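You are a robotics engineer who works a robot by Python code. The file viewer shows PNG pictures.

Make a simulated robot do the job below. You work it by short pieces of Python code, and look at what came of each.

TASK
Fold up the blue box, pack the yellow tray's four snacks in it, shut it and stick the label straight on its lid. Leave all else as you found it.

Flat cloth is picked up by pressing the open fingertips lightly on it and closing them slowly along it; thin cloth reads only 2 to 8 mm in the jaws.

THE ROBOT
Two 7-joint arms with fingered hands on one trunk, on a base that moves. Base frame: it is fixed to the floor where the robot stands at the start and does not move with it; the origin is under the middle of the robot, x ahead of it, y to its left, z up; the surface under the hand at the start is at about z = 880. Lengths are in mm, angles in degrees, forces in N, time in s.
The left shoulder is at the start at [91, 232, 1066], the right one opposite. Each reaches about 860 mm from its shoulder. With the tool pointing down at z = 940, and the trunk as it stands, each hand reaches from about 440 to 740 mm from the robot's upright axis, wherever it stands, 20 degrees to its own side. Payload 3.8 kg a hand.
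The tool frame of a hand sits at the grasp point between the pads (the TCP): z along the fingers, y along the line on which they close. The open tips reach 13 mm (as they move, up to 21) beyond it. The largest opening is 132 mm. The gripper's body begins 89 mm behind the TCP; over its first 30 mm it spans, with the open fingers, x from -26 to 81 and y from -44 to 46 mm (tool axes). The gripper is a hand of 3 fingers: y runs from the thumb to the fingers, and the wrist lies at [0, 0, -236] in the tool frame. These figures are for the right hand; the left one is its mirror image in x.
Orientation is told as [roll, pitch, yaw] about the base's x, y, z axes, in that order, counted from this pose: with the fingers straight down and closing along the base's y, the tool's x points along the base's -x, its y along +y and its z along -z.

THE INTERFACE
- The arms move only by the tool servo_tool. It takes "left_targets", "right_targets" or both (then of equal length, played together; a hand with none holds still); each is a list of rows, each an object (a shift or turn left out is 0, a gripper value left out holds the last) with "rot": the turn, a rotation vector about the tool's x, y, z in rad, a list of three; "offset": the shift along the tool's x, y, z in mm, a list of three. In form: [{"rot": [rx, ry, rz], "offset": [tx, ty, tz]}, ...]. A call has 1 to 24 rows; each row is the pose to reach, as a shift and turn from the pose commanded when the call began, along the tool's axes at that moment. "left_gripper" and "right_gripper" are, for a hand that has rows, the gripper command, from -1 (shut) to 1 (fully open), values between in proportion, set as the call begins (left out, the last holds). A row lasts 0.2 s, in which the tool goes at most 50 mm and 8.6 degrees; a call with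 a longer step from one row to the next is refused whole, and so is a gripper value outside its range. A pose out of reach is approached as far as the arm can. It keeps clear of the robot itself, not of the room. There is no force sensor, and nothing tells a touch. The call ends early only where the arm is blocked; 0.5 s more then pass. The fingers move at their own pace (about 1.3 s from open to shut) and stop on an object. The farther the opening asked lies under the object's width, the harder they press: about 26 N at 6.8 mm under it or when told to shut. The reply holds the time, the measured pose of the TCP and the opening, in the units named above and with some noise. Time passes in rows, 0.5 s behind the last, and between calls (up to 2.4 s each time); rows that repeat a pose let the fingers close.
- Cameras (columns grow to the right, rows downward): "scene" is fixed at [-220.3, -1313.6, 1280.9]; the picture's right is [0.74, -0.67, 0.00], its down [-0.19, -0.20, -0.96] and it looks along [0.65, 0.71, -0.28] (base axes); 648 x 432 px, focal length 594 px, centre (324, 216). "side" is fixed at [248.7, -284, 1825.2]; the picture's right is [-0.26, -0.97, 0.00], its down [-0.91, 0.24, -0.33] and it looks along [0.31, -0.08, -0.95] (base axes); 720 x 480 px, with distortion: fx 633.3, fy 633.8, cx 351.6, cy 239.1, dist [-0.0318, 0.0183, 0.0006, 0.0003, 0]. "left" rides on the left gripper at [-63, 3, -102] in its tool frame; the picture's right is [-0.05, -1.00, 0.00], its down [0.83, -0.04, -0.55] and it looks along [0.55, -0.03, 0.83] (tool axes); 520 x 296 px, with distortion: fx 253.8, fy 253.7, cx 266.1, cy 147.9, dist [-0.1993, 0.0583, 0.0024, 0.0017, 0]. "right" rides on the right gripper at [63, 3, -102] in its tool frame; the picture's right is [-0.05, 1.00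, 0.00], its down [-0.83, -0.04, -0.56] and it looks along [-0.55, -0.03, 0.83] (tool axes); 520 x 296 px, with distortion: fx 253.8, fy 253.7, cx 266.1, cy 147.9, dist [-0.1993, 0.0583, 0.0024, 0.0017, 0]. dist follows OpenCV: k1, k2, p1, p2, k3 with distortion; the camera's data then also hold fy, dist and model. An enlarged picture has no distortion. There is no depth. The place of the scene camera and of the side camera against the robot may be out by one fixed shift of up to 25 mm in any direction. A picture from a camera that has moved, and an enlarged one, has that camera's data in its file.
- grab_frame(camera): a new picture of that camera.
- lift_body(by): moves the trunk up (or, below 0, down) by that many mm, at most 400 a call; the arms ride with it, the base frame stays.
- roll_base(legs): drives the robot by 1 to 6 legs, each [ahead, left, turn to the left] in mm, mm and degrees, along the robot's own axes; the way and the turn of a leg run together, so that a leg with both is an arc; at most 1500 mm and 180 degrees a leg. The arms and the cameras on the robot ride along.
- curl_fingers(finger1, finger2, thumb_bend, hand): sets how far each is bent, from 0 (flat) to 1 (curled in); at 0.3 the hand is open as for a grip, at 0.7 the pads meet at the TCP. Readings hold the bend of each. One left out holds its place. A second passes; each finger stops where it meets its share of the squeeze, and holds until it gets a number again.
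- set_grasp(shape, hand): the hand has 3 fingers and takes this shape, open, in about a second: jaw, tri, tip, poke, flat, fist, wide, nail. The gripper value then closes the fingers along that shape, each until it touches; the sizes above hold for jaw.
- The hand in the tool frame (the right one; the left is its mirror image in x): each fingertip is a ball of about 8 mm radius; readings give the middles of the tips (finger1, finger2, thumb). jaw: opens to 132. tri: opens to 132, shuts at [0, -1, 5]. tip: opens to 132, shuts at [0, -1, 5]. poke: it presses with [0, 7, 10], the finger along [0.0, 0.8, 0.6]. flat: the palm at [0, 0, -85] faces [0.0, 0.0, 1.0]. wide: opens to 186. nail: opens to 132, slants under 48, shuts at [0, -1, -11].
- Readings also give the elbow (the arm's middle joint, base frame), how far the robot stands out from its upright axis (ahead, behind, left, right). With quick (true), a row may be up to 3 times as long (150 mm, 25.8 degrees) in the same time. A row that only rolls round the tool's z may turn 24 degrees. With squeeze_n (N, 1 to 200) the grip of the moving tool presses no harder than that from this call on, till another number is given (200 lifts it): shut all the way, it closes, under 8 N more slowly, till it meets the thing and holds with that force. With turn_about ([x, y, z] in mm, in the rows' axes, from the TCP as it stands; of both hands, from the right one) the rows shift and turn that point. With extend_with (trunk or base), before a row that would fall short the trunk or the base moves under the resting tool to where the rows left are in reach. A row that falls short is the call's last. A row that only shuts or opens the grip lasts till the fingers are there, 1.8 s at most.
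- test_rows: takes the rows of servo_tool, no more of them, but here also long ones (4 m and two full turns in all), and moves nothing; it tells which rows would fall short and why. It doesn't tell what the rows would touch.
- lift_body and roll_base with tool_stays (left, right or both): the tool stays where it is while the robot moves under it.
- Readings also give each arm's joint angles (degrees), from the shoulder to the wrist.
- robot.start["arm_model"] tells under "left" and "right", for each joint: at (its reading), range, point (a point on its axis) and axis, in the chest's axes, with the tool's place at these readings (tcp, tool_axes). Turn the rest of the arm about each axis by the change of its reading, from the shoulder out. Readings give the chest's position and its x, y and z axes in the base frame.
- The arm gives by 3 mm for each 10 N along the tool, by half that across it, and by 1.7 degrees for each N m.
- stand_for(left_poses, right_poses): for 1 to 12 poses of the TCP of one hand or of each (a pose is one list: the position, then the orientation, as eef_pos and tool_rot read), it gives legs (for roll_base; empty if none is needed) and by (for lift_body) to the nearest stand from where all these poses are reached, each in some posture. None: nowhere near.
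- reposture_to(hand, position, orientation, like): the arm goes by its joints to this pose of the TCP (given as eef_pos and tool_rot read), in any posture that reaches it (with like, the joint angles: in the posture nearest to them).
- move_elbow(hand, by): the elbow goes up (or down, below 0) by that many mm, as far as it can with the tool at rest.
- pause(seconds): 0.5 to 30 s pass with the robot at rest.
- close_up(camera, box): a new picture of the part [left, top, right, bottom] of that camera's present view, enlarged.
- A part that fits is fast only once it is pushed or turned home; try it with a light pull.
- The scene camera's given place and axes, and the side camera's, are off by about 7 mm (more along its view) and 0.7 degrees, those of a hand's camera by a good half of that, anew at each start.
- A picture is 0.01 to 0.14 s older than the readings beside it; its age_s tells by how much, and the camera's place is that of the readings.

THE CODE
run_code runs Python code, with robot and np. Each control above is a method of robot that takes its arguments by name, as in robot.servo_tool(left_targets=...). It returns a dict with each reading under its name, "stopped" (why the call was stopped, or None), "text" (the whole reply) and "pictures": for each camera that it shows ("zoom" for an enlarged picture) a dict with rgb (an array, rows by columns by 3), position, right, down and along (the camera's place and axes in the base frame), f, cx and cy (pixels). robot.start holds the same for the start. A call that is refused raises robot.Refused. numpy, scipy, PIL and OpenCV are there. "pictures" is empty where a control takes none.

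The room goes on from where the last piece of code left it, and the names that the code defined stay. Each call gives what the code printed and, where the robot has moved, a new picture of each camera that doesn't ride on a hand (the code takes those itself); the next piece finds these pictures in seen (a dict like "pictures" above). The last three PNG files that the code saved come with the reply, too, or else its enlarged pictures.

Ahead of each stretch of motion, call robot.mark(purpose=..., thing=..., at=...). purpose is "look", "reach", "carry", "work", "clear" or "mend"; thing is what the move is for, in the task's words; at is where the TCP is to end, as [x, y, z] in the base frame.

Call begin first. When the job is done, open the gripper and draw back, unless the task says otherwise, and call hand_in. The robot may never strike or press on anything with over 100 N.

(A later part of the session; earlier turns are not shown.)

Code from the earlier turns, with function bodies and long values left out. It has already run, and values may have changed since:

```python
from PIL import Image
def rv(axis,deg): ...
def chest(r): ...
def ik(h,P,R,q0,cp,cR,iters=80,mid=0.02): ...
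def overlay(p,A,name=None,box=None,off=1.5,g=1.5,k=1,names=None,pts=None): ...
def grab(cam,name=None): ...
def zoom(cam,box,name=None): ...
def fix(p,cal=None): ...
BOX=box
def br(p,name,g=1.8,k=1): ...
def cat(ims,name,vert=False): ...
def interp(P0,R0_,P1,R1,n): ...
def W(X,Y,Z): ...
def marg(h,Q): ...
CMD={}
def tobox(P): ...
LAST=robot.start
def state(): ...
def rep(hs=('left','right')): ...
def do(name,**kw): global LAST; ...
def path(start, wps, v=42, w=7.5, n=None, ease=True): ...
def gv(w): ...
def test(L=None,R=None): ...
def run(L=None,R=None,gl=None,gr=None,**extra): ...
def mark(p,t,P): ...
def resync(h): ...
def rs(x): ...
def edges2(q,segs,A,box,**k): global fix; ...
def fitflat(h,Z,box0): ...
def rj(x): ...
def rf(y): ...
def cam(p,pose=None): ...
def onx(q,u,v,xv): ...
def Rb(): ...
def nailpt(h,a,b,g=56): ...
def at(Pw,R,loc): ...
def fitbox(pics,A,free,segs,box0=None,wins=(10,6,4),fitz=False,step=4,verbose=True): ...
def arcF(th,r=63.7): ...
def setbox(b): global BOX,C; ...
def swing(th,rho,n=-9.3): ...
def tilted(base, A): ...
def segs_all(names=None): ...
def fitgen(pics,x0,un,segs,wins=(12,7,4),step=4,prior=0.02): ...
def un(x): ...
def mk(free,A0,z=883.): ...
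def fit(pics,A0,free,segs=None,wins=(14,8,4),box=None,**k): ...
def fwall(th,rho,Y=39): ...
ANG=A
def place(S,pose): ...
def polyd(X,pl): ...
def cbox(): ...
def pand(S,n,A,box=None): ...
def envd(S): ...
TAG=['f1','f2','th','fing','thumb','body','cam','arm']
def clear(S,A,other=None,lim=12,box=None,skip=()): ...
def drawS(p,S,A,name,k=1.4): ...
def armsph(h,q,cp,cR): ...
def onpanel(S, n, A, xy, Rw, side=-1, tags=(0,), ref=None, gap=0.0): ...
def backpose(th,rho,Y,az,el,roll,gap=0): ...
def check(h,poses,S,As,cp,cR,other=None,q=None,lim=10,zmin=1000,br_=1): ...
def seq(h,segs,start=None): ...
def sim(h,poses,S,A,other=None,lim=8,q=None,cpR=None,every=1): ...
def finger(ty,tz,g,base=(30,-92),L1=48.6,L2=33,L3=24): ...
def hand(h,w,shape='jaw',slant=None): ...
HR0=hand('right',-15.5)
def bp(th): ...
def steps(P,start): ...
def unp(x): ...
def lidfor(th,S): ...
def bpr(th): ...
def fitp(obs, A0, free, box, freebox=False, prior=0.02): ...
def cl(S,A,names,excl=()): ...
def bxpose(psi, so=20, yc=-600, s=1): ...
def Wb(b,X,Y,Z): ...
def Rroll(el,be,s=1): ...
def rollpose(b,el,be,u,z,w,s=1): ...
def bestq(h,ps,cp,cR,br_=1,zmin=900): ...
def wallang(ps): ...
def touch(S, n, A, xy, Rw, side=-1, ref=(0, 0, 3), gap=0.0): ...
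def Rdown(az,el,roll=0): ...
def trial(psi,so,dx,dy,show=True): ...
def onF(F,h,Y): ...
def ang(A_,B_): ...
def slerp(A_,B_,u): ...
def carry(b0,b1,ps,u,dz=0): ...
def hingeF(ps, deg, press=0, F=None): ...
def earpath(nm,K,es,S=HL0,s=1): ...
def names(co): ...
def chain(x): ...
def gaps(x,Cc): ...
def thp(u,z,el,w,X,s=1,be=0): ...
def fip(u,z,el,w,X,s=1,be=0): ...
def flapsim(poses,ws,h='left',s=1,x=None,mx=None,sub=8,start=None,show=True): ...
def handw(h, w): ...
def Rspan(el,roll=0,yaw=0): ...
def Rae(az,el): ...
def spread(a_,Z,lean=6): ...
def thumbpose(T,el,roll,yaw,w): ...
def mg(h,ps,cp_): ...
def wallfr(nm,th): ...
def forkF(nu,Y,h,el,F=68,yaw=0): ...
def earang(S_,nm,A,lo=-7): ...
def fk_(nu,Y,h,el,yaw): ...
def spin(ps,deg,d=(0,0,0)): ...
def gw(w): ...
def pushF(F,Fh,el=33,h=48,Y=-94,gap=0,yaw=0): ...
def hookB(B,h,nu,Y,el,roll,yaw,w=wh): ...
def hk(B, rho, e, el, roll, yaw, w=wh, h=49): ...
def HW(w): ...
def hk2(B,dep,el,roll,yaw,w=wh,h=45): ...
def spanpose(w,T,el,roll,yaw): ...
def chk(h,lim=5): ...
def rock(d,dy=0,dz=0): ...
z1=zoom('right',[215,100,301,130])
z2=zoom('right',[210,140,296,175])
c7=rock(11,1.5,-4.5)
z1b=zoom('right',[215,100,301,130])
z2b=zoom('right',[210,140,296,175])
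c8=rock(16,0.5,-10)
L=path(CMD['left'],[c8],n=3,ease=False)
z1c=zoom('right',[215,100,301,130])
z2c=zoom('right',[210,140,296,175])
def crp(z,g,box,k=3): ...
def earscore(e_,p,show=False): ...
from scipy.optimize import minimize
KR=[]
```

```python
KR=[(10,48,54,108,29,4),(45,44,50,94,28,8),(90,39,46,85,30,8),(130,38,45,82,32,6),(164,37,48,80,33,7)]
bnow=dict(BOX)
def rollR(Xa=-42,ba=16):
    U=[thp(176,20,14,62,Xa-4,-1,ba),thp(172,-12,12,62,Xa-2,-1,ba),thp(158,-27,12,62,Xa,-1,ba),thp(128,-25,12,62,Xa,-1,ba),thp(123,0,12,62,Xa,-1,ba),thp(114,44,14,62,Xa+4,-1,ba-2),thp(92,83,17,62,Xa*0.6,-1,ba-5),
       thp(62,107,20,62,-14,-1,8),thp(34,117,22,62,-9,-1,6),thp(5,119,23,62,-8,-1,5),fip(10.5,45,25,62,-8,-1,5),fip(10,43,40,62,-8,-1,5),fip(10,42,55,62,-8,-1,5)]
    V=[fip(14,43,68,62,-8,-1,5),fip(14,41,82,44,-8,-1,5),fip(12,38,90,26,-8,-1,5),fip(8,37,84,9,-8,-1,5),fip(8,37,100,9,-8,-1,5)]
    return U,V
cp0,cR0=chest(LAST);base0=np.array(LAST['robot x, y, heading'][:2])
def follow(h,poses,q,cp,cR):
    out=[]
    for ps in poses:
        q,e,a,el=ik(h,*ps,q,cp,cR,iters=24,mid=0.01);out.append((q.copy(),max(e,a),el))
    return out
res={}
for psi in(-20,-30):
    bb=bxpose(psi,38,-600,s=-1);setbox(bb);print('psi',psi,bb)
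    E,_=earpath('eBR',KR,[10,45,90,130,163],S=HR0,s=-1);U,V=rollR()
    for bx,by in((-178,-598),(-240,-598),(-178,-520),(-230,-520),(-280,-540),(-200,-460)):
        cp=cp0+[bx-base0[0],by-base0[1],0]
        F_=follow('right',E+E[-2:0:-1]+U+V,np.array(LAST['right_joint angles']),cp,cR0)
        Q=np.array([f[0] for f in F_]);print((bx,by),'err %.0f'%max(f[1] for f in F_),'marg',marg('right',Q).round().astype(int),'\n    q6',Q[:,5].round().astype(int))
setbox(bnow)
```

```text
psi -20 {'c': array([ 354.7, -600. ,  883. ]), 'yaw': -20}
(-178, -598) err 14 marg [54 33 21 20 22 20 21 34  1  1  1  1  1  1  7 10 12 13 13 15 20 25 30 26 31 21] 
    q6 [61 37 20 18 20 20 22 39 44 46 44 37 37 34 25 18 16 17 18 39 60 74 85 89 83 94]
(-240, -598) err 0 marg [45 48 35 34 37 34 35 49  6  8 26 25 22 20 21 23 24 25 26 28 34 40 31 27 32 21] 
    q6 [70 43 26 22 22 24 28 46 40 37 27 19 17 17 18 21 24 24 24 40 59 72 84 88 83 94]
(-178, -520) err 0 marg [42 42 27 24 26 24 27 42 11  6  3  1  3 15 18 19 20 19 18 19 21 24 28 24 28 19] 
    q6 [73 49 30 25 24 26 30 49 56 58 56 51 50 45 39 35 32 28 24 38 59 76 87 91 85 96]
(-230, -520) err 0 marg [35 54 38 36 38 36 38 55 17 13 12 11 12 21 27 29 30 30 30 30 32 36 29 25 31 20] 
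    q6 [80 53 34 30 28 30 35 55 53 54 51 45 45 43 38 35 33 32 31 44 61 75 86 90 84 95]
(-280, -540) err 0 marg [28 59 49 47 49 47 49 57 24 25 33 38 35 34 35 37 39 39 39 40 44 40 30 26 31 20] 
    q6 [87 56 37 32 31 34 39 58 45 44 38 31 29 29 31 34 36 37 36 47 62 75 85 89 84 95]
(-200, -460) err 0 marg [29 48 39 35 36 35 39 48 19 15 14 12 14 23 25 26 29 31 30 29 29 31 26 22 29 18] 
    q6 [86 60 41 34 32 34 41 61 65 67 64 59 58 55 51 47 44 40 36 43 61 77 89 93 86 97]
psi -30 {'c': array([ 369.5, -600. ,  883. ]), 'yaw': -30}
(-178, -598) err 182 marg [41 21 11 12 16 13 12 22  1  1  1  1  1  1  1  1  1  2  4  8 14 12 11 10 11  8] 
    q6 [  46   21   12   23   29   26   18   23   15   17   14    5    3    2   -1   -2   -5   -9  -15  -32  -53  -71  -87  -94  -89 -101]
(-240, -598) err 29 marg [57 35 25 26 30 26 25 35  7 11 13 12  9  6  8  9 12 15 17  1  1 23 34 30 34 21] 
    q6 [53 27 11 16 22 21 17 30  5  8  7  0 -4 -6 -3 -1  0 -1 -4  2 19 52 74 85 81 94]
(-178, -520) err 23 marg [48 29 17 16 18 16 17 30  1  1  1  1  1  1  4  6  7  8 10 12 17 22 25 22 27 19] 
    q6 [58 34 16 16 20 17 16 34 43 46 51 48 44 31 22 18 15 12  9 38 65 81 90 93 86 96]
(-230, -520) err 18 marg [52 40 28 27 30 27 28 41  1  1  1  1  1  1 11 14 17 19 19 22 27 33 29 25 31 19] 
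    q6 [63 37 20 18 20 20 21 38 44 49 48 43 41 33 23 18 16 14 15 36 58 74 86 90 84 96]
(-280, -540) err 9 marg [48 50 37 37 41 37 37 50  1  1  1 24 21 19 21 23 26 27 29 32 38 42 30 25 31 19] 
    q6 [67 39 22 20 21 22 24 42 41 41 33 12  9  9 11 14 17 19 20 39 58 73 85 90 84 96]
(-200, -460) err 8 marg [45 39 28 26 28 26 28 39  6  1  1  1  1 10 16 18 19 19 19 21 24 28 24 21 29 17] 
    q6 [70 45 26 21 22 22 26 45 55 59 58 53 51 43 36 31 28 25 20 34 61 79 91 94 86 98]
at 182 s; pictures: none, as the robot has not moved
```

```python
def standat(bx,by,hd):
    b_=np.array(LAST['robot x, y, heading']);Rz=rv([0,0,1],hd-b_[2]);cp,cR=chest(LAST)
    return np.r_[bx,by,0]+Rz@(cp-np.r_[b_[:2],0]),Rz@cR
b6,A6=fit([fix(zoom('side',[330,150,690,440])),fix(grab('right'))],{**ANG,'eFR':102,'eBR':8},['B','F','lid','eFR','eBR'],segs=segs_all(['floor','F','B','lid','tuck','dL','dR','eFR','oR','iR']),wins=(10,6,4),box=bnow)
bnow=dict(b6);setbox(bnow)
bb=bxpose(-20,38,-590,s=-1);print(bb)
pinL=carry(bnow,bb,rock(8,0,-5),1)
setbox(bb);E,_=earpath('eBR',KR,[10,45,90,130,163],S=HR0,s=-1);U,V=rollR()
for bx,by,hd in((-245,-520,0),(-178,-598,-20),(-200,-560,-12),(-200,-520,-10),(-220,-520,-8),(-178,-560,-18)):
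    cp,cR=standat(bx,by,hd)
    F_=follow('right',E+E[-2:0:-1]+U+V,np.array(LAST['right_joint angles']),cp,cR)
    Q=np.array([f[0] for f in F_]);fl=follow('left',[pinL]*2,np.array(LAST['left_joint angles']),cp,cR)[-1]
    print((bx,by,hd),'err %.0f'%max(f[1] for f in F_),'marg',marg('right',Q).round().astype(int),'\n    q6',Q[:,5].round().astype(int),'left',fl[0].round(),round(fl[1]),'elbow ymin',np.min([f[2] for f in F_],0).round())
setbox(bnow)
```

```text
['B', 'F', 'lid', 'eFR', 'eBR'] [142, 88] [ 358.5 -584.     6.    88.9   91.   -11.1  106.     8. ] rms 1.11
{'c': array([ 355.7, -590. ,  883. ]), 'yaw': -20}
(-245, -520, 0) err 0 marg [34 57 41 39 41 39 41 57 18 15 15 16 17 23 29 32 33 33 32 33 36 39 29 25 31 20] 
    q6 [81 54 35 30 29 31 36 55 51 51 48 40 39 40 36 33 34 34 33 46 62 76 86 90 84 95] left [130.  35. -88.  64. -82.  89. -54.] 0 elbow ymin [ -114. -1074.  1066.]
(-178, -598, -20) err 0 marg [43 53 39 39 43 39 39 53 21 25 26 25 22 19 20 24 27 29 30 33 40 42 35 29 34 23] 
    q6 [72 45 26 22 22 26 31 50 24 26 25 20 18 17 20 25 27 27 26 39 55 68 80 86 81 92] left [122.  87. -83. 115. -83.  91. -35.] 0 elbow ymin [ -199. -1165.   915.]
(-200, -560, -12) err 0 marg [40 53 38 37 40 37 38 53 26 29 30 28 25 22 23 25 28 29 29 31 36 42 33 28 33 22] 
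    q6 [75 48 30 26 25 28 33 52 29 31 30 25 23 23 25 29 31 31 30 43 58 71 82 87 82 93] left [127.  66. -87.  98. -83.  89. -38.] 0 elbow ymin [ -195. -1133.   941.]
(-200, -520, -10) err 0 marg [36 55 39 37 39 37 39 55 30 34 35 32 29 27 27 29 30 30 30 31 34 39 32 27 32 22] 
    q6 [79 53 34 30 28 31 37 55 41 39 36 31 30 30 31 34 36 36 35 46 61 73 83 88 83 93] left [129.  56. -88.  92. -82.  89. -37.] 0 elbow ymin [ -180. -1092.   972.]
(-220, -520, -8) err 0 marg [33 58 42 40 42 40 42 58 32 36 37 34 31 29 29 31 33 33 33 34 37 42 31 27 32 22] 
    q6 [82 54 35 31 30 32 38 56 41 39 36 31 30 30 32 35 37 37 35 46 61 73 84 88 83 93] left [129.  51. -88.  84. -82.  89. -42.] 0 elbow ymin [ -179. -1091.   974.]
(-178, -560, -18) err 0 marg [40 53 39 38 41 38 39 54 25 29 30 28 25 22 23 26 28 29 30 32 37 43 34 29 34 23] 
    q6 [75 49 31 26 25 29 34 53 30 32 31 26 24 24 27 30 33 32 31 42 57 70 81 86 81 92] left [125.  77. -85. 110. -83.  90. -32.] 0 elbow ymin [ -203. -1131.   928.]
at 182 s; pictures: 583_zoom.png
```

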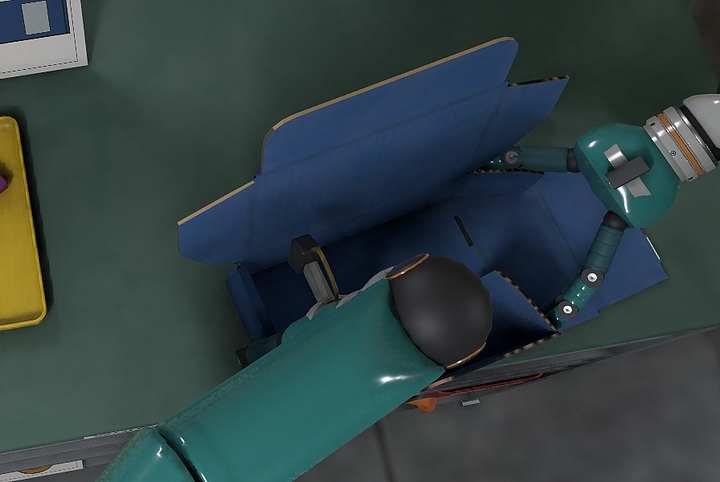

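```python
ANG.update(B=89,F=90.5,eFR=100,eBR=10)
Pr,Rr_=CMD['right'];back=(Pr-112*Rr_[:,2]+Rb()@np.array([4.,0,0])+[0,0,6],Rr_)
Rr=path(CMD['right'],[back],v=36)
Lu=path(CMD['left'],[rock(1,1.0,0)],n=len(Rr))
sim('right',Rr,hand('right',132),ANG,lim=8)
r=test(L=Lu,R=Rr)
if 'short' not in r['text']:
    mark('clear','front and back walls of the blue box',back[0])
    do('set_grasp',shape='jaw',hand='right')
    run(L=Lu,R=Rr);rep()
    zs=fix(zoom('side',[330,150,690,440]));overlay(zs,ANG,'zs.png',off=0,g=1.5,k=1.4)
```

```text
r 0 [  16. -130.   53.] [112  71 -86  80 -22  67   1]  B:th 5.6, B:thumb 6.9, eFR:f2 7.0, eBR:th 5.4, eBR:thumb 0.9
r 1 [  19. -153.   70.] [111  73 -82  76 -24  72   2]  
r 2 [  21. -176.   86.] [110  73 -79  73 -25  77   2]  
r 3 [  24. -200.  103.] [110  74 -77  68 -25  82   2]  
r 4 [  26. -212.  111.] [110  74 -75  66 -26  85   2]  
5 rows: every row is in reach
left fingertips at the last pose, as now bent (base frame): [[347.0, -461.0, 918.0], [324.0, -465.0, 916.0], [337.0, -483.0, 921.0]]
right fingertips at the last pose, as now bent (base frame): [[334.0, -810.0, 974.0], [325.0, -801.0, 995.0], [481.0, -774.0, 991.0]]
NOTE ["left joints allow a turn about the tool's z of: [160.0, -190.0]", "right joints allow a turn about the tool's z of: [190.0, -180.0]"]
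t 184.8 stopped None base [-178.2, -598.4, 0.1] chest [-131.7, -595.3, 1058.7]
left tcp [ 337.8 -474.6  921.4] rpy [ 1.3 -5.1  6.5] lag [ 1.4 -0.7  0.7] rotlag [ 0.3 -0.1 -0.1] w 13.3 jaw [0.69, 0.69, 0.66]
   q [128.  61. -84. 104. -79.  87. -14.] elbow [187.2, -212.3, 1162.0] tips [[-12.0, 10.2, 3.9], [11.9, 9.3, 3.9], [-1.1, -11.0, 1.4]] 
   tips in box [[3.1, 121.4, 39.8], [-20.6, 120.3, 37.7], [-7.7, 100.0, 40.9]]
right tcp [ 405.  -792.6  991.2] rpy [ -4.1 -57.  105.6] lag [-1.4 -0.9  0.7] rotlag [ 0.   0.3 -0.1] w 131.3 jaw [0.3, 0.3, 0.29]
   q [117.  75. -89.  66. -19.  83.  -2.] elbow [150.6, -1046.5, 1123.9] tips [[11.9, 74.6, 5.6], [-11.6, 74.2, 5.1], [-0.2, -75.7, 3.4]] 
   tips in box [[-49.1, -222.0, 96.3], [-50.7, -209.7, 116.3], [99.3, -201.3, 113.5]]
at 185 s; pictures: scene, side, zs.png
```

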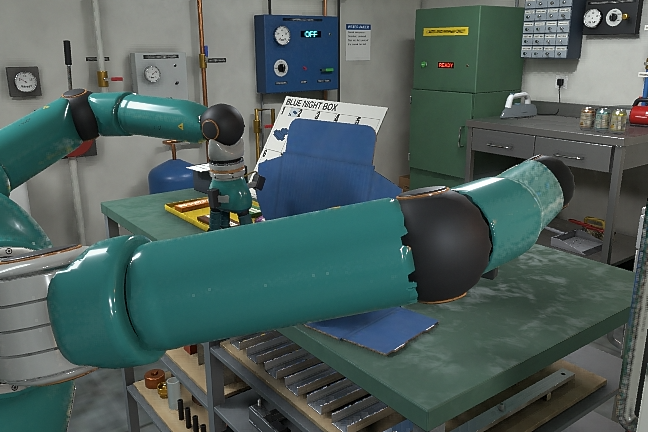

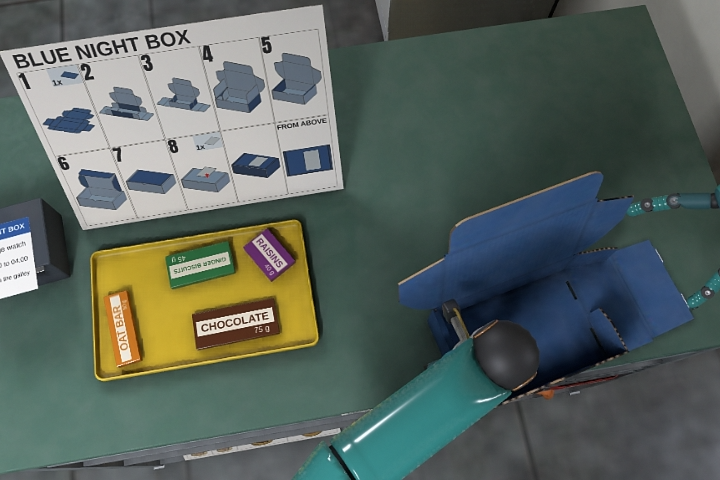

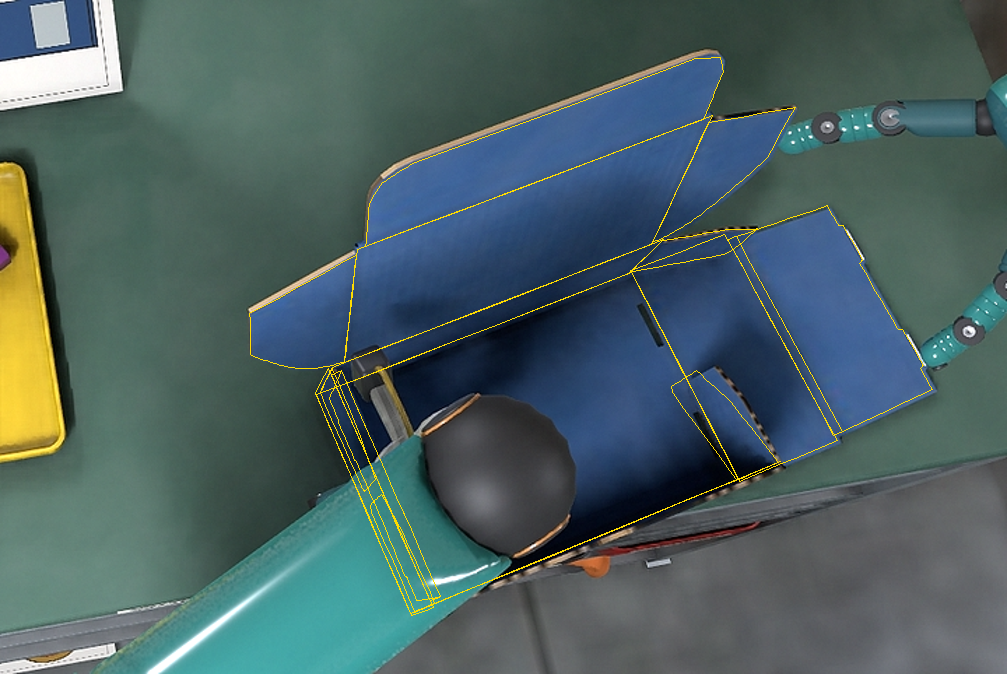

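```python
ANG.update(eFR=90)
mark('reach','right side of the blue box',[330,-810,990])
r=do('roll_base',legs=[[-39,75,-10]],tool_stays='left');print(r['text'][:200])
old=dict(CMD);resync('left');resync('right');rep()
print('left cmd change',CMD['left'][0]-old['left'][0],ang(CMD['left'][1],old['left'][1]))
zs=fix(zoom('side',[330,150,690,440]))
b7,A7=fit([zs],ANG,['B','F','lid','eFR','eBR'],segs=segs_all(['floor','F','B','lid','tuck','dL','dR','eFR','oR','iR']),wins=(10,6,4),box=bnow)
overlay(zs,A7,'zs.png',off=0,g=1.5,k=1.4,box=b7)
```

```text
t: 187.2
left_eef_pos: [336.0, -478.7, 920.4]
left_tool_rot: [1.2, -5.0, 6.6]
left_grip_width: 12.6
left_shape: jaw
left_bend: [0.69, 0.69, 0.66]
left_fingertips: [[-12.0, 10.2, 3.9], [11.9, 9.3, 3.9]
t 187.2 stopped None base [-208.0, -519.2, -10.0] chest [-165.2, -527.7, 1059.2]
left tcp [ 336.  -478.7  920.4] rpy [ 1.2 -5.   6.6] lag [ 0.3 -1.6  0.2] rotlag [0. 0. 0.] w 12.6 jaw [0.69, 0.69, 0.66]
   q [127.  62. -84. 100. -79.  88.  -8.] elbow [214.1, -202.2, 1159.4] tips [[-12.0, 10.2, 3.9], [11.9, 9.3, 3.9], [0.6, -10.0, 0.7]] 
   tips in box [[0.9, 117.5, 38.8], [-22.9, 116.4, 36.7], [-11.7, 97.1, 40.4]]
right tcp [ 327.7 -815.6  991.1] rpy [ -4.  -57.   95.5] lag [0.5 0.4 0.2] rotlag [0. 0. 0.] w 131.3 jaw [0.3, 0.3, 0.29]
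   q [117.  75. -89.  66. -19.  83.  -2.] elbow [31.5, -1023.5, 1129.3] tips [[11.9, 74.6, 5.6], [-11.6, 74.2, 5.1], [-0.2, -75.7, 3.4]] 
   tips in box [[-128.9, -223.8, 96.2], [-128.4, -211.5, 116.2], [20.8, -229.2, 113.3]]
left cmd change [-0.7 -3.2 -0.5] 0.20240925901280463
['B', 'F', 'lid', 'eFR', 'eBR'] [168] [ 356.9 -587.6    6.1   88.5   90.5  -10.8   90.    10. ] rms 0.57
at 187 s; pictures: scene, side, zs.png
```

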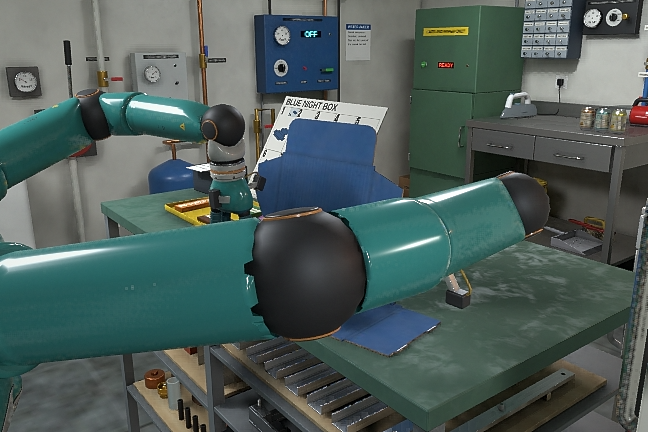

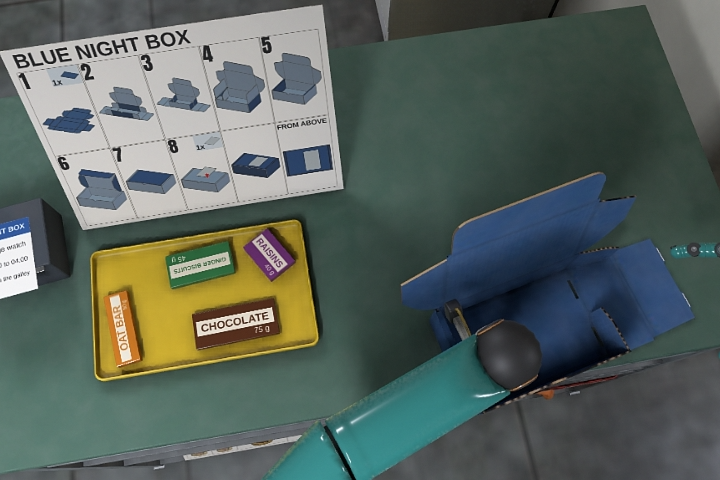

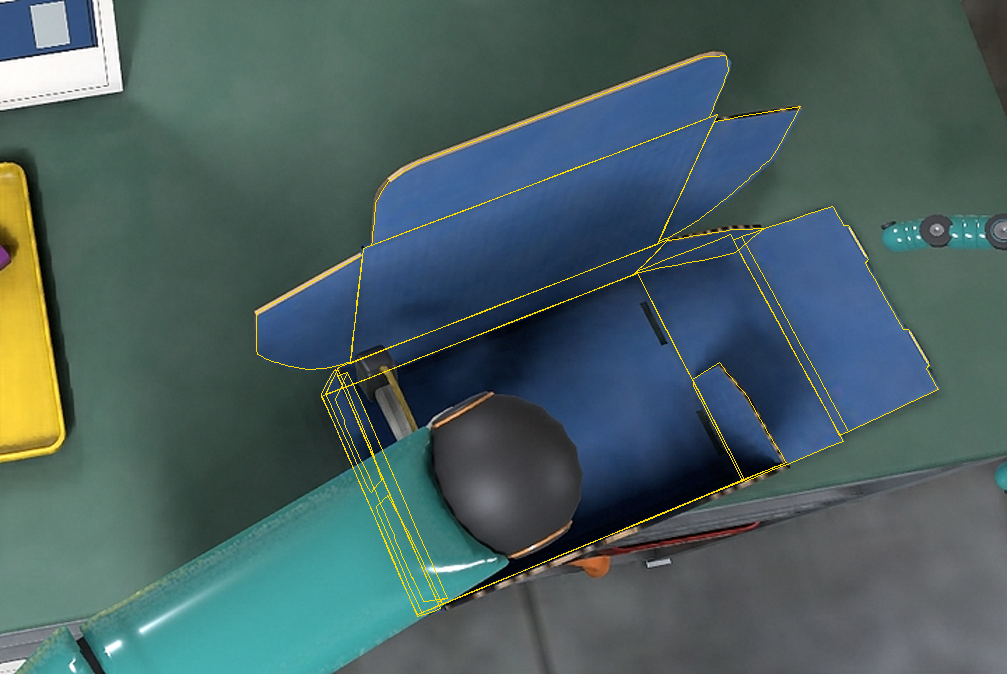

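```python
setbox(b7);bnow=dict(b7);ANG.update(B=88.7,F=90.5,eBR=8)
bb=bxpose(-20,38,-590,s=-1)
n=12;us=np.cumsum(np.r_[0.4,0.8,np.ones(n-4),0.8,0.4]);us/=us[-1]
Lt=[carry(bnow,bb,CMD['left'],u,dz=0.8*np.sin(np.pi*u)) for u in us]
setbox(bb)
E,EA=earpath('eBR',KR,[8],S=HR0,s=-1)
pre=(E[0][0]+Rb()@np.array([24,-12,4.]),E[0][1])
mid=(pre[0]+Rb()@np.array([-8,-40,32.]),slerp(CMD['right'][1],pre[1],0.65) if False else interp(*CMD['right'],*pre,20)[12][1])
Rt=path(CMD['right'],[mid,pre],n=n);print(steps(Rt) if False else '',ang(CMD['right'][1],pre[1]),tobox(pre[0]))
q=np.array(LAST['right_joint angles'],float);cp,cR=chest(LAST)
for i,(u,ps) in enumerate(zip(us,Rt)):
    bi={'c':bnow['c']+(bb['c']-bnow['c'])*u,'yaw':bnow['yaw']+(bb['yaw']-bnow['yaw'])*u};setbox(bi)
    q,e,a,el=ik('right',*ps,q,cp,cR,iters=22,mid=0.01);w=max(4,132-22*i)
    print(i,tobox(ps[0]).round(),q.round(),clear(np.vstack([place(hand('right',w),ps),armsph('right',q,cp,cR)]),ANG,lim=25))
setbox(bnow)
try: r=test(L=Lt,R=Rt)
except Exception as e: print(e)
```

```text
82.1032885357398 [ 112.6 -183.8   54.7]
0 [ -47. -226.  110.] [114.  74. -84.  65. -21.  84.  -4.] 
1 [ -32. -231.  107.] [112.  73. -80.  63. -23.  85. -11.] 
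2 [ -14. -235.  103.] [110.  71. -77.  60. -25.  86. -19.] 
3 [   3. -238.  100.] [109.  70. -74.  58. -26.  88. -26.] 
4 [  21. -239.   96.] [108.  68. -73.  54. -27.  89. -34.] 
5 [  39. -240.   92.] [107.  66. -72.  51. -28.  90. -43.] 
6 [  57. -239.   89.] [107.  64. -71.  47. -29.  92. -51.] 
7 [  73. -234.   84.] [107.  62. -70.  44. -29.  92. -59.] 
8 [  87. -220.   75.] [106.  61. -70.  44. -30.  91. -67.] 
9 [  99. -205.   67.] [105.  59. -69.  43. -30.  91. -75.] eBR:f2 22.3
10 [ 108. -191.   59.] [104.  57. -68.  42. -31.  90. -83.] eBR:f2 23.4
11 [ 113. -184.   55.] [104.  56. -68.  41. -31.  90. -87.] 
12 rows: every row is in reach
left fingertips at the last pose, as now bent (base frame): [[400.0, -476.0, 918.0], [378.0, -468.0, 915.0], [382.0, -491.0, 919.0]]
right fingertips at the last pose, as now bent (base frame): [[405.0, -833.0, 866.0], [381.0, -832.0, 867.0], [405.0, -762.0, 997.0]]
at 187 s; pictures: scene, side
```

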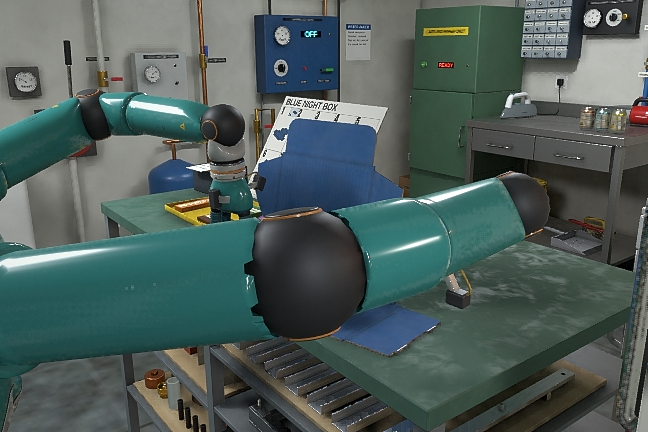

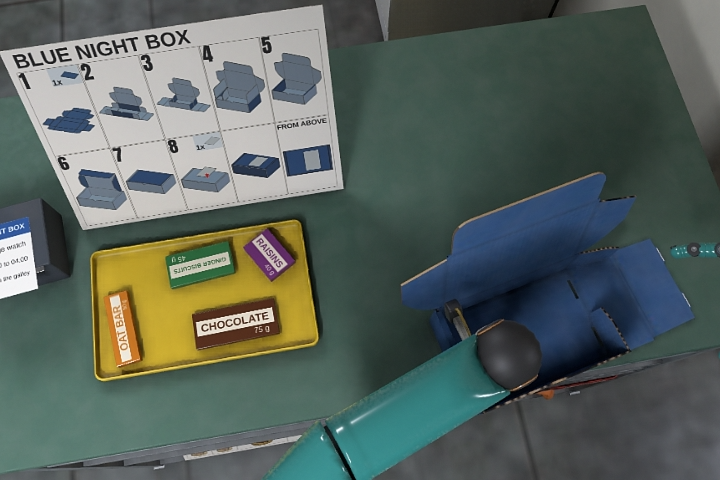

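```python
mid2=(mid[0]+rv([0,0,1],-20)@np.array([0,-6.,0]),interp(*CMD['right'],*pre,20)[16][1])
Rt=path(CMD['right'],[mid2],n=n)
mark('carry','blue box',Lt[-1][0]);run(L=Lt,R=Rt,gr=3);setbox(bb);rep()
zs=fix(zoom('side',[330,150,720,470]))
b8,A8=fit([zs],ANG,['B','F','lid','eFR','eBR'],segs=segs_all(['floor','F','B','lid','tuck','dL','dR','eFR','eBR','oR','iR']),wins=(14,8,4),box=bb)
overlay(zs,A8,'zs.png',off=0,g=1.5,k=1.4,box=b8)
qr=grab('right');overlay(fix(qr),A8,'r.png',off=0,g=1.5,k=1.8,box=b8)
```

```text
NOTE ["left joints allow a turn about the tool's z of: [130.0, -220.0]", "right joints allow a turn about the tool's z of: [260.0, -100.0]"]
t 190.3 stopped None base [-208.0, -519.0, -10.0] chest [-166.2, -527.7, 1059.0]
left tcp [ 385.  -481.8  920.1] rpy [  1.3  -5.1 -19.4] lag [-0.3 -0.4 -0.1] rotlag [ 0.1 -0.1  0.1] w 13.3 jaw [0.69, 0.69, 0.66]
   q [125.  59. -82.  89. -81.  88. -42.] elbow [222.4, -217.5, 1146.9] tips [[-12.3, 11.2, 5.5], [12.0, 10.6, 4.5], [-0.5, -10.3, 0.2]] 
   tips in box [[3.1, 123.1, 37.0], [-21.2, 122.3, 35.8], [-8.8, 101.4, 40.7]]
right tcp [ 375.2 -843.2  964.2] rpy [-59.  -14.1 169.5] lag [-0.2 -1.5 -1.5] rotlag [-0.2  0.1 -0.1] w 53.8 jaw [0.57, 0.54, 0.52]
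   q [107.  63. -72.  44. -27.  93. -75.] elbow [76.0, -993.1, 1073.7] tips [[12.4, 28.5, 4.0], [-11.7, 35.1, 6.4], [-0.4, -38.9, 4.2]] 
   tips in box [[112.3, -241.4, 56.5], [87.8, -246.9, 55.7], [108.1, -206.8, 115.5]]
['B', 'F', 'lid', 'eFR', 'eBR'] [180] [ 357.5 -586.5  -19.3   88.1   86.3  -11.1   90.     6.1] rms 1.10
at 192 s; pictures: scene, side, zs.png, r.png
```

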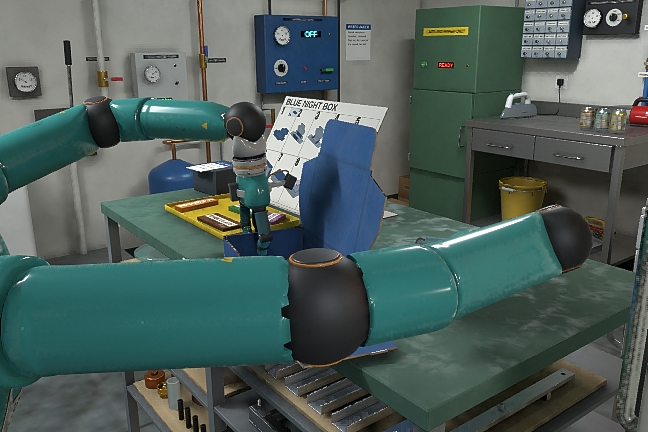

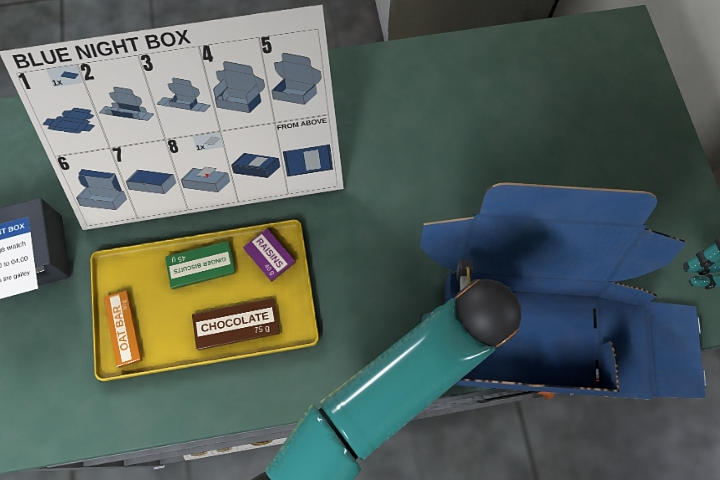

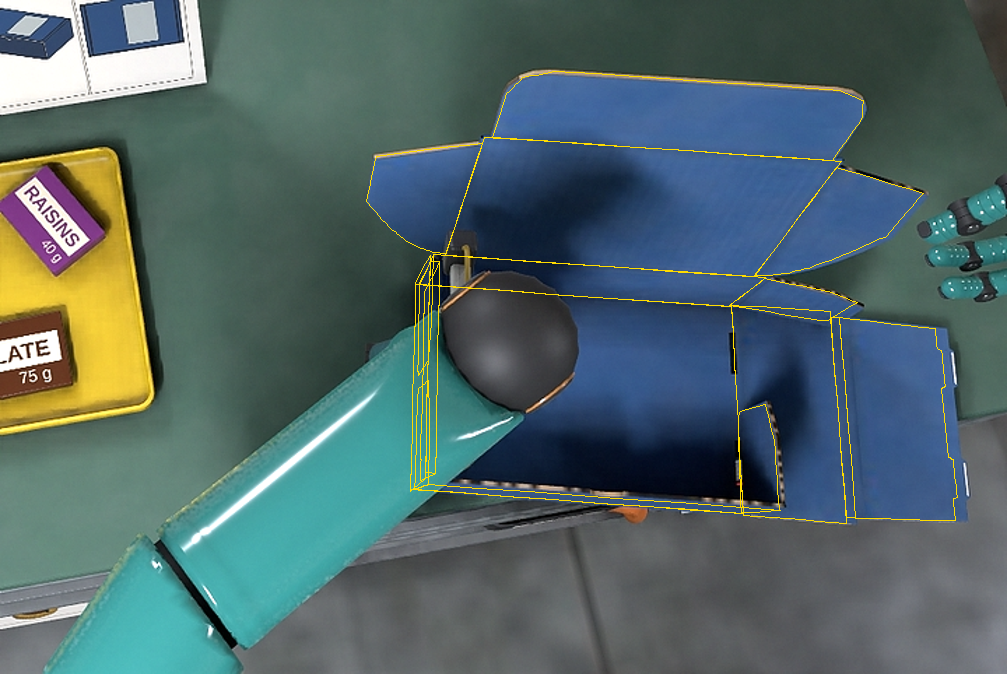

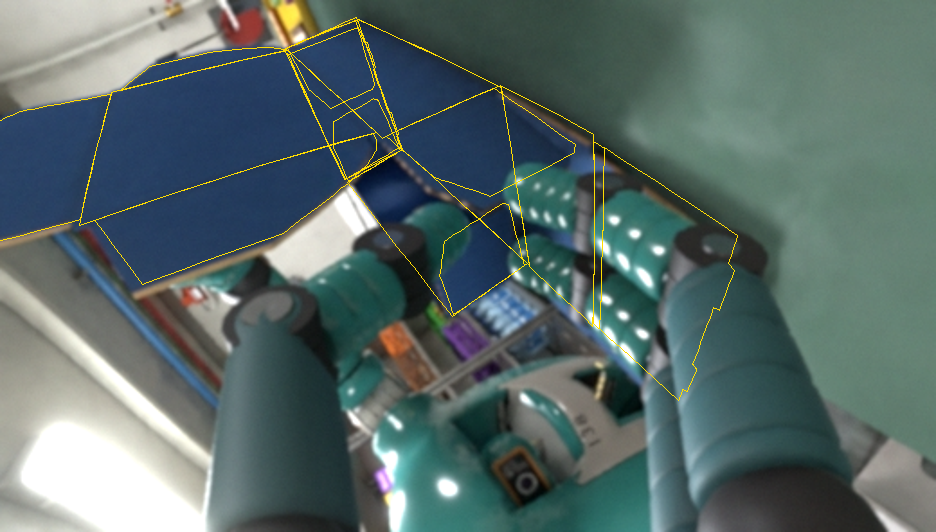

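```python
setbox({'c':np.array([356.5,-589,883.]),'yaw':-19.5});ANG.update(B=88.5,F=89.5,eBR=6)
Pk,Rk=CMD['left'];pv=Pk+Rk@np.array([0,10,4.2])
hold=rock(11,-0.5,-6.5)
es=[6,16,28,42,56,70,84,98,112,126,139,150,159,164]
E,EA=earpath('eBR',KR,es,S=HR0,s=-1)
pre=(E[0][0]+Rb()@np.array([18,-10,3.]),E[0][1])
Ra=path(CMD['right'],[pre,E[0]],v=20,w=6)
Rr=Ra+E[1:];Lh=path(CMD['left'],[hold],n=4,ease=False)
SL=place(hand('left',4),hold)
sim('right',Rr,HR0,[{**ANG,'eBR':6}]*len(Ra)+EA[1:],other=SL,lim=10,every=3)
print(clear(SL,ANG,lim=15))
r=test(L=Lh,R=Rr)
if 'short' not in r['text']:
    mark('work','back right ear of the blue box',Rr[-1][0]);run(L=Lh,R=Rr);rep()
    zs=fix(zoom('side',[330,150,720,470]))
    b8,A8=fit([zs],{**ANG,'eBR':160},['B','F','lid','eFR','eBR'],segs=segs_all(['floor','F','B','lid','tuck','dL','dR','eFR','eBR','oR','iR']),wins=(10,6,4),box=BOX)
    overlay(zs,A8,'zs.png',off=0,g=1.5,k=1.4,box=b8)
    qr=grab('right');overlay(fix(qr),A8,'r.png',off=0,g=1.5,k=1.8,box=b8)
```

```text
r 0 [ 103. -225.   82.] [107  62 -72  43 -27  93 -76]  
r 3 [ 108. -184.   56.] [105  56 -70  41 -29  90 -87]  
r 4 [  98. -175.   52.] [104  59 -69  48 -29  86 -85]  eBR:f2 7.4, eBR:fing 8.9
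r 5 [  91. -171.   51.] [103  60 -69  52 -30  84 -84]  eBR:f2 0.0, eBR:fing 1.5
r 6 [  80. -172.   50.] [100  65 -68  61 -29  77 -80]  eBR:f2 -0.0, eBR:fing 2.1
r 7 [  68. -170.   49.] [ 97  70 -66  73 -29  67 -74]  eBR:f2 0.0, eBR:fing 2.6
r 8 [  55. -165.   48.] [ 95  75 -66  83 -30  57 -68]  eBR:f2 -0.0, eBR:fing 3.2
r 9 [  45. -158.   46.] [ 94  78 -65  90 -32  50 -63]  eBR:f2 0.0, eBR:fing 4.8
r 10 [  36. -147.   45.] [ 94  79 -66  96 -35  44 -57]  eBR:f2 -0.0, eBR:fing 6.1
r 11 [  30. -135.   43.] [ 95  79 -68 100 -40  39 -51]  eBR:f2 0.0, eBR:thumb 5.3
r 12 [  28. -121.   43.] [ 97  79 -69 102 -44  36 -46]  eBR:f2 0.0, eBR:thumb 2.6
r 13 [  28. -111.   43.] [ 98  78 -70 103 -48  35 -42]  eBR:f1 -0.0, eBR:thumb 4.2
r 14 [  29. -102.   42.] [ 99  76 -70 103 -52  34 -38]  eFR:fing 8.3, eBR:f1 -0.0, eBR:fing 5.8
r 15 [ 32. -92.  42.] [100  75 -71 103 -55  33 -34]  eFR:fing 9.1, eBR:f1 -0.0, eBR:fing 4.3
r 16 [ 36. -85.  42.] [101  74 -71 102 -58  33 -31]  eBR:f1 0.0, eBR:fing 3.4
r 17 [ 40. -78.  41.] [101  72 -71 101 -60  33 -28]  eBR:f1 -0.0, eBR:fing 2.8
r 18 [ 42. -75.  41.] [101  71 -70 101 -61  33 -27]  eBR:f1 0.0, eBR:fing 2.4
floor:th 12.3, eFL:f2 -1.3, eFL:fing 0.7, eBL:f1 -1.5, eBL:fing 0.6, oL:f1 -4.2, oL:fing -2.2, sL:fing 8.9, iL:th -1.4, iL:thumb 2.6
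19 rows: every row is in reach
left fingertips at the last pose, as now bent (base frame): [[400.0, -476.0, 910.0], [378.0, -468.0, 909.0], [382.0, -492.0, 910.0]]
right fingertips at the last pose, as now bent (base frame): [[380.0, -681.0, 908.0], [360.0, -667.0, 909.0], [379.0, -664.0, 931.0]]
NOTE ["left joints allow a turn about the tool's z of: [130.0, -210.0]", "right joints allow a turn about the tool's z of: [280.0, -150.0]"]
t 196.0 stopped None base [-208.0, -519.0, -10.0] chest [-166.3, -526.9, 1056.8]
left tcp [ 385.6 -483.7  918.2] rpy [ 12.3  -5.2 -20.4] lag [ 0.7 -1.3  6.5] rotlag [-0.  -0.3  0.1] w 14.8 jaw [0.68, 0.68, 0.66]
   q [128.  53. -86.  88. -86.  94. -38.] elbow [227.4, -250.9, 1151.8] tips [[-11.7, 11.8, 5.1], [11.8, 12.2, 4.7], [-0.1, -8.3, -2.4]] 
   tips in box [[4.4, 121.4, 37.8], [-19.1, 122.1, 36.1], [-7.8, 100.4, 39.8]]
right tcp [ 370.6 -672.4  920.9] rpy [-56.9  -5.6 146.5] lag [-0.8  1.2  0.9] rotlag [-0.1 -0.3 -0.2] w 1.4 jaw [0.69, 0.69, 0.7]
   q [115.  73. -90. 101. -45.  26. -38.] elbow [40.4, -1016.6, 1113.7] tips [[11.9, 10.3, 5.1], [-12.0, 8.7, 5.6], [-0.4, -11.1, 4.6]] 
   tips in box [[51.2, -77.8, 29.4], [28.5, -70.8, 32.8], [43.8, -64.4, 48.7]]
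['B', 'F', 'lid', 'eFR', 'eBR'] [175] [ 353.3 -588.6  -21.2   88.7   85.9  -10.9   90.   165.2] rms 0.58
at 196 s; pictures: scene, side, zs.png, r.png
```

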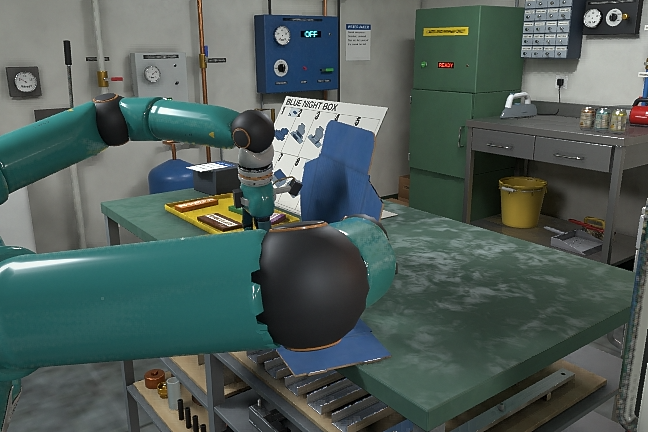

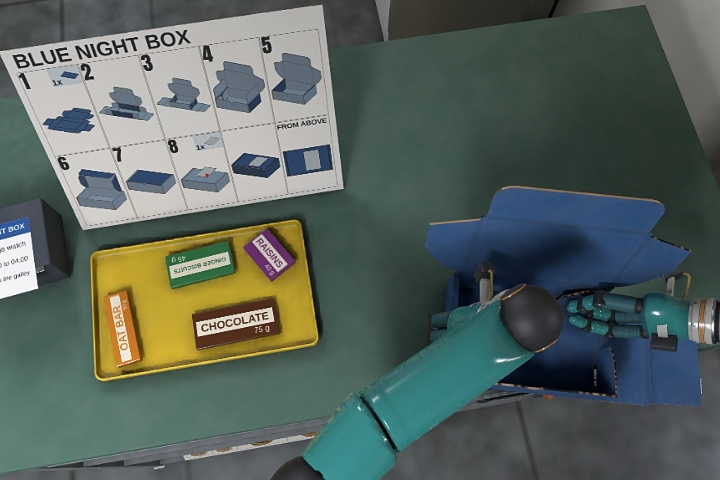

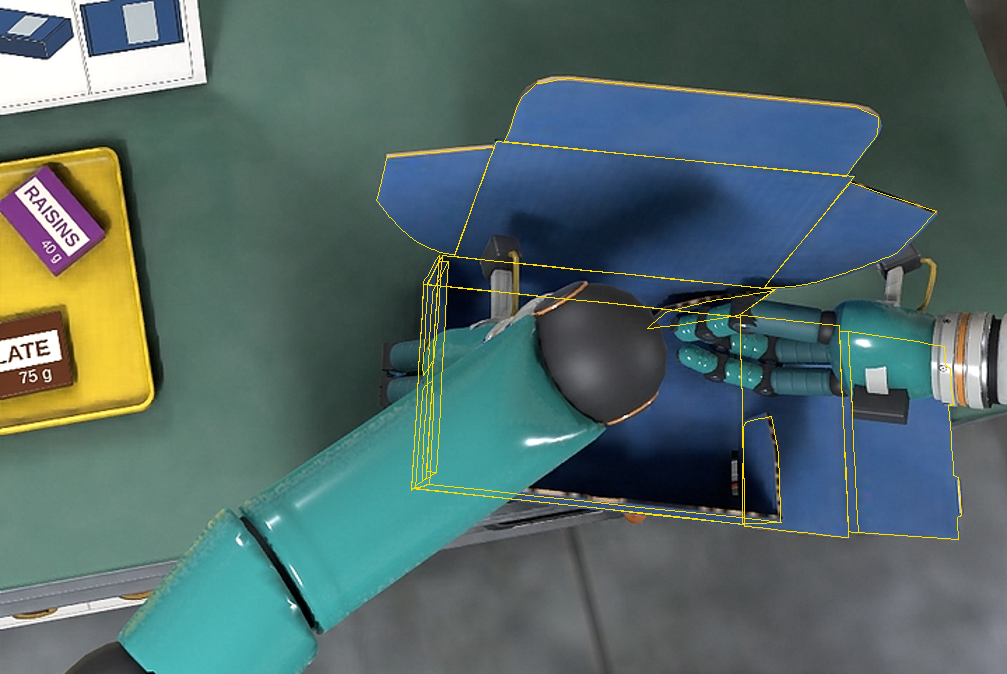

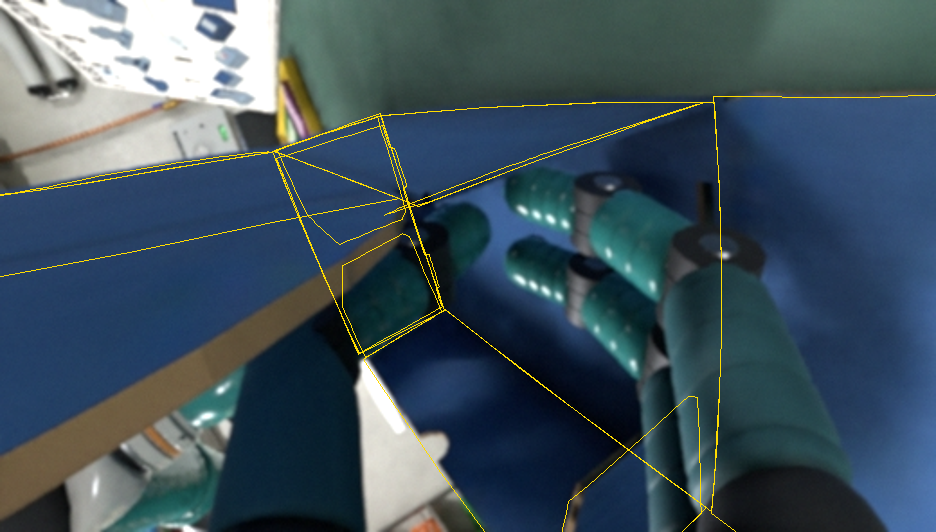

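```python
setbox(b8);ANG.update(B=88.7,F=89,eBR=87,eFR=89)
Eb,EbA=earpath('eBR',KR,[150,128,104,86],S=HR0,s=-1)
U,V=rollR()
out1=(W(12,-190,52),Rb()@Rroll(22,10,-1));out2=(W(-42,-293,14),U[0][1])
Ra=path(CMD['right'],Eb,v=20,w=6,ease=False)+path(Eb[-1],[out1,out2],v=38,w=6)
Aa=[{**ANG,'eBR':max(87,e_)} for e_ in np.r_[np.linspace(150,86,len(Ra)-len(path(Eb[-1],[out1,out2],v=38,w=6))),[86]*20]][:len(Ra)]
SL=place(hand('left',6),state()['left'])
q=sim('right',Ra,HR0,Aa,other=SL,lim=10)
wp=U[1:]
xs,mxR=flapsim(wp,[62]*len(wp),h='right',s=-1,start=U[0])
As=[{**ANG,'oR':x[0],'sR':x[1],'iR':x[2]} for x in xs]
q=sim('right',wp,hand('right',62),As,other=SL,lim=16,q=q)
r=test(R=Ra+wp)
```

```text
r 0 [ 36. -84.  41.] [113  76 -87 105 -49  25 -35]  eBR:f1 -0.3, eBR:fing 3.1
r 1 [  29. -100.   42.] [107  79 -81 106 -48  28 -38]  eFR:fing 8.4, eBR:f1 -0.1, eBR:fing 5.4
r 2 [  27. -116.   43.] [102  81 -75 106 -44  31 -43]  eBR:f1 1.9, eBR:thumb 5.3
r 3 [  30. -133.   43.] [ 97  82 -70 104 -40  35 -48]  eBR:f2 1.0, eBR:thumb 5.8
r 4 [  26. -144.   45.] [ 93  84 -67 106 -39  33 -52]  
r 5 [  19. -168.   49.] [ 85  88 -61 110 -34  30 -62]  
r 6 [  12. -191.   52.] [ 75  92 -53 113 -26  28 -75]  
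r 7 [  -4. -220.   41.] [ 60  97 -43 115 -14  27 -89]  
r 8 [ -19. -249.   30.] [  40  100  -29  117    1   28 -106]  iR:fing 4.3
r 9 [ -34. -278.   19.] [  16  103  -12  117   16   32 -123]  iR:f2 8.2, iR:fing 8.2
r 10 [ -42. -293.   14.] [   1  100    2  116   14   33 -122]  
[0. 0. 0.] 0 [] gap 18.5
[0. 0. 0.] 0 [] gap 19.3
[0. 0. 0.] 0 [] gap 0.6
[7. 4. 3.] 14 ['i:thumb'] gap -0.0
[19. 10.  9.] 37 ['i:thumb'] gap -0.0
[15.  7.  6.] 28 [] gap 22.3
[23.  8.  7.] 37 ['i:f2'] gap -0.0
[41.  7.  6.] 54 ['o:f2', 's:f2'] gap -0.0
[62.  7.  6.] 74 ['o:f2'] gap -0.0
[ 90. -12. -15.] 62 ['i:thumb', 'o:f2'] gap -0.2
[ 90. -11. -10.] 69 ['i:thumb', 'o:f2'] gap -0.2
[90. -3. -7.] 80 ['i:body', 'i:thumb'] gap -0.3
r 0 [ -45. -300.  -50.] [  13   87  -12  111    1   35 -120]  iR:th 15.0
r 1 [ -43. -286.  -65.] [  16   82  -14  110   -9   33 -114]  
r 2 [ -43. -256.  -63.] [  20   79  -16  113  -16   28 -108]  iR:thumb -0.7
r 3 [ -43. -251.  -38.] [  19   80  -12  116  -18   27 -102]  iR:th 11.4, iR:thumb -0.3
r 4 [ -39. -243.    6.] [ 22  87 -10 119 -19  27 -93]  iR:th 1.2, iR:thumb -0.0
r 5 [ -26. -223.   46.] [ 38  93 -18 118 -22  29 -82]  table:f1 9.5, table:fing 11.1
r 6 [ -15. -195.   71.] [ 58  92 -32 116 -31  32 -68]  oR:f2 11.9, sR:f2 6.8, sR:fing 12.1, iR:f2 -0.0, iR:fing 3.0
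r 7 [  -9. -169.   82.] [ 70  89 -40 114 -39  34 -58]  oR:f2 0.2, oR:fing 5.0, sR:f2 -0.0, sR:fing 3.7, iR:f2 1.5, iR:fing 3.7
r 8 [  -8. -140.   84.] [ 77  85 -45 114 -46  34 -51]  oR:f2 -0.0, oR:fing 4.5, sR:f1 9.5, sR:fing 10.0, iR:f1 15.7, iR:thumb 5.5
r 9 [  -8. -114.   82.] [ 84  82 -51 114 -54  33 -42]  eFR:f2 1.6, eFR:fing 7.2, eBR:f1 1.0, eBR:fing 6.5, oR:f2 -0.1, oR:fing 5.4, iR:thumb 0.6
r 10 [  -8. -104.   76.] [101  79 -61 112 -68  45 -24]  eFR:f2 1.4, eFR:fing 6.5, eBR:f1 0.5, eBR:fing 5.6, oR:f2 -0.2, oR:fing 4.9, iR:thumb 0.5
r 11 [ -8. -96.  68.] [111  71 -67 108 -76  60 -15]  eFR:f2 1.6, eFR:fing 6.0, eBR:f1 0.3, eBR:fing 4.7, oR:f2 0.4, oR:fing 4.7, iR:body -0.7
23 rows: every row is in reach
right fingertips at the last pose, as now bent (base frame): [[320.0, -685.0, 938.0], [299.0, -675.0, 937.0], [315.0, -665.0, 949.0]]
at 196 s; pictures: scene, side
```

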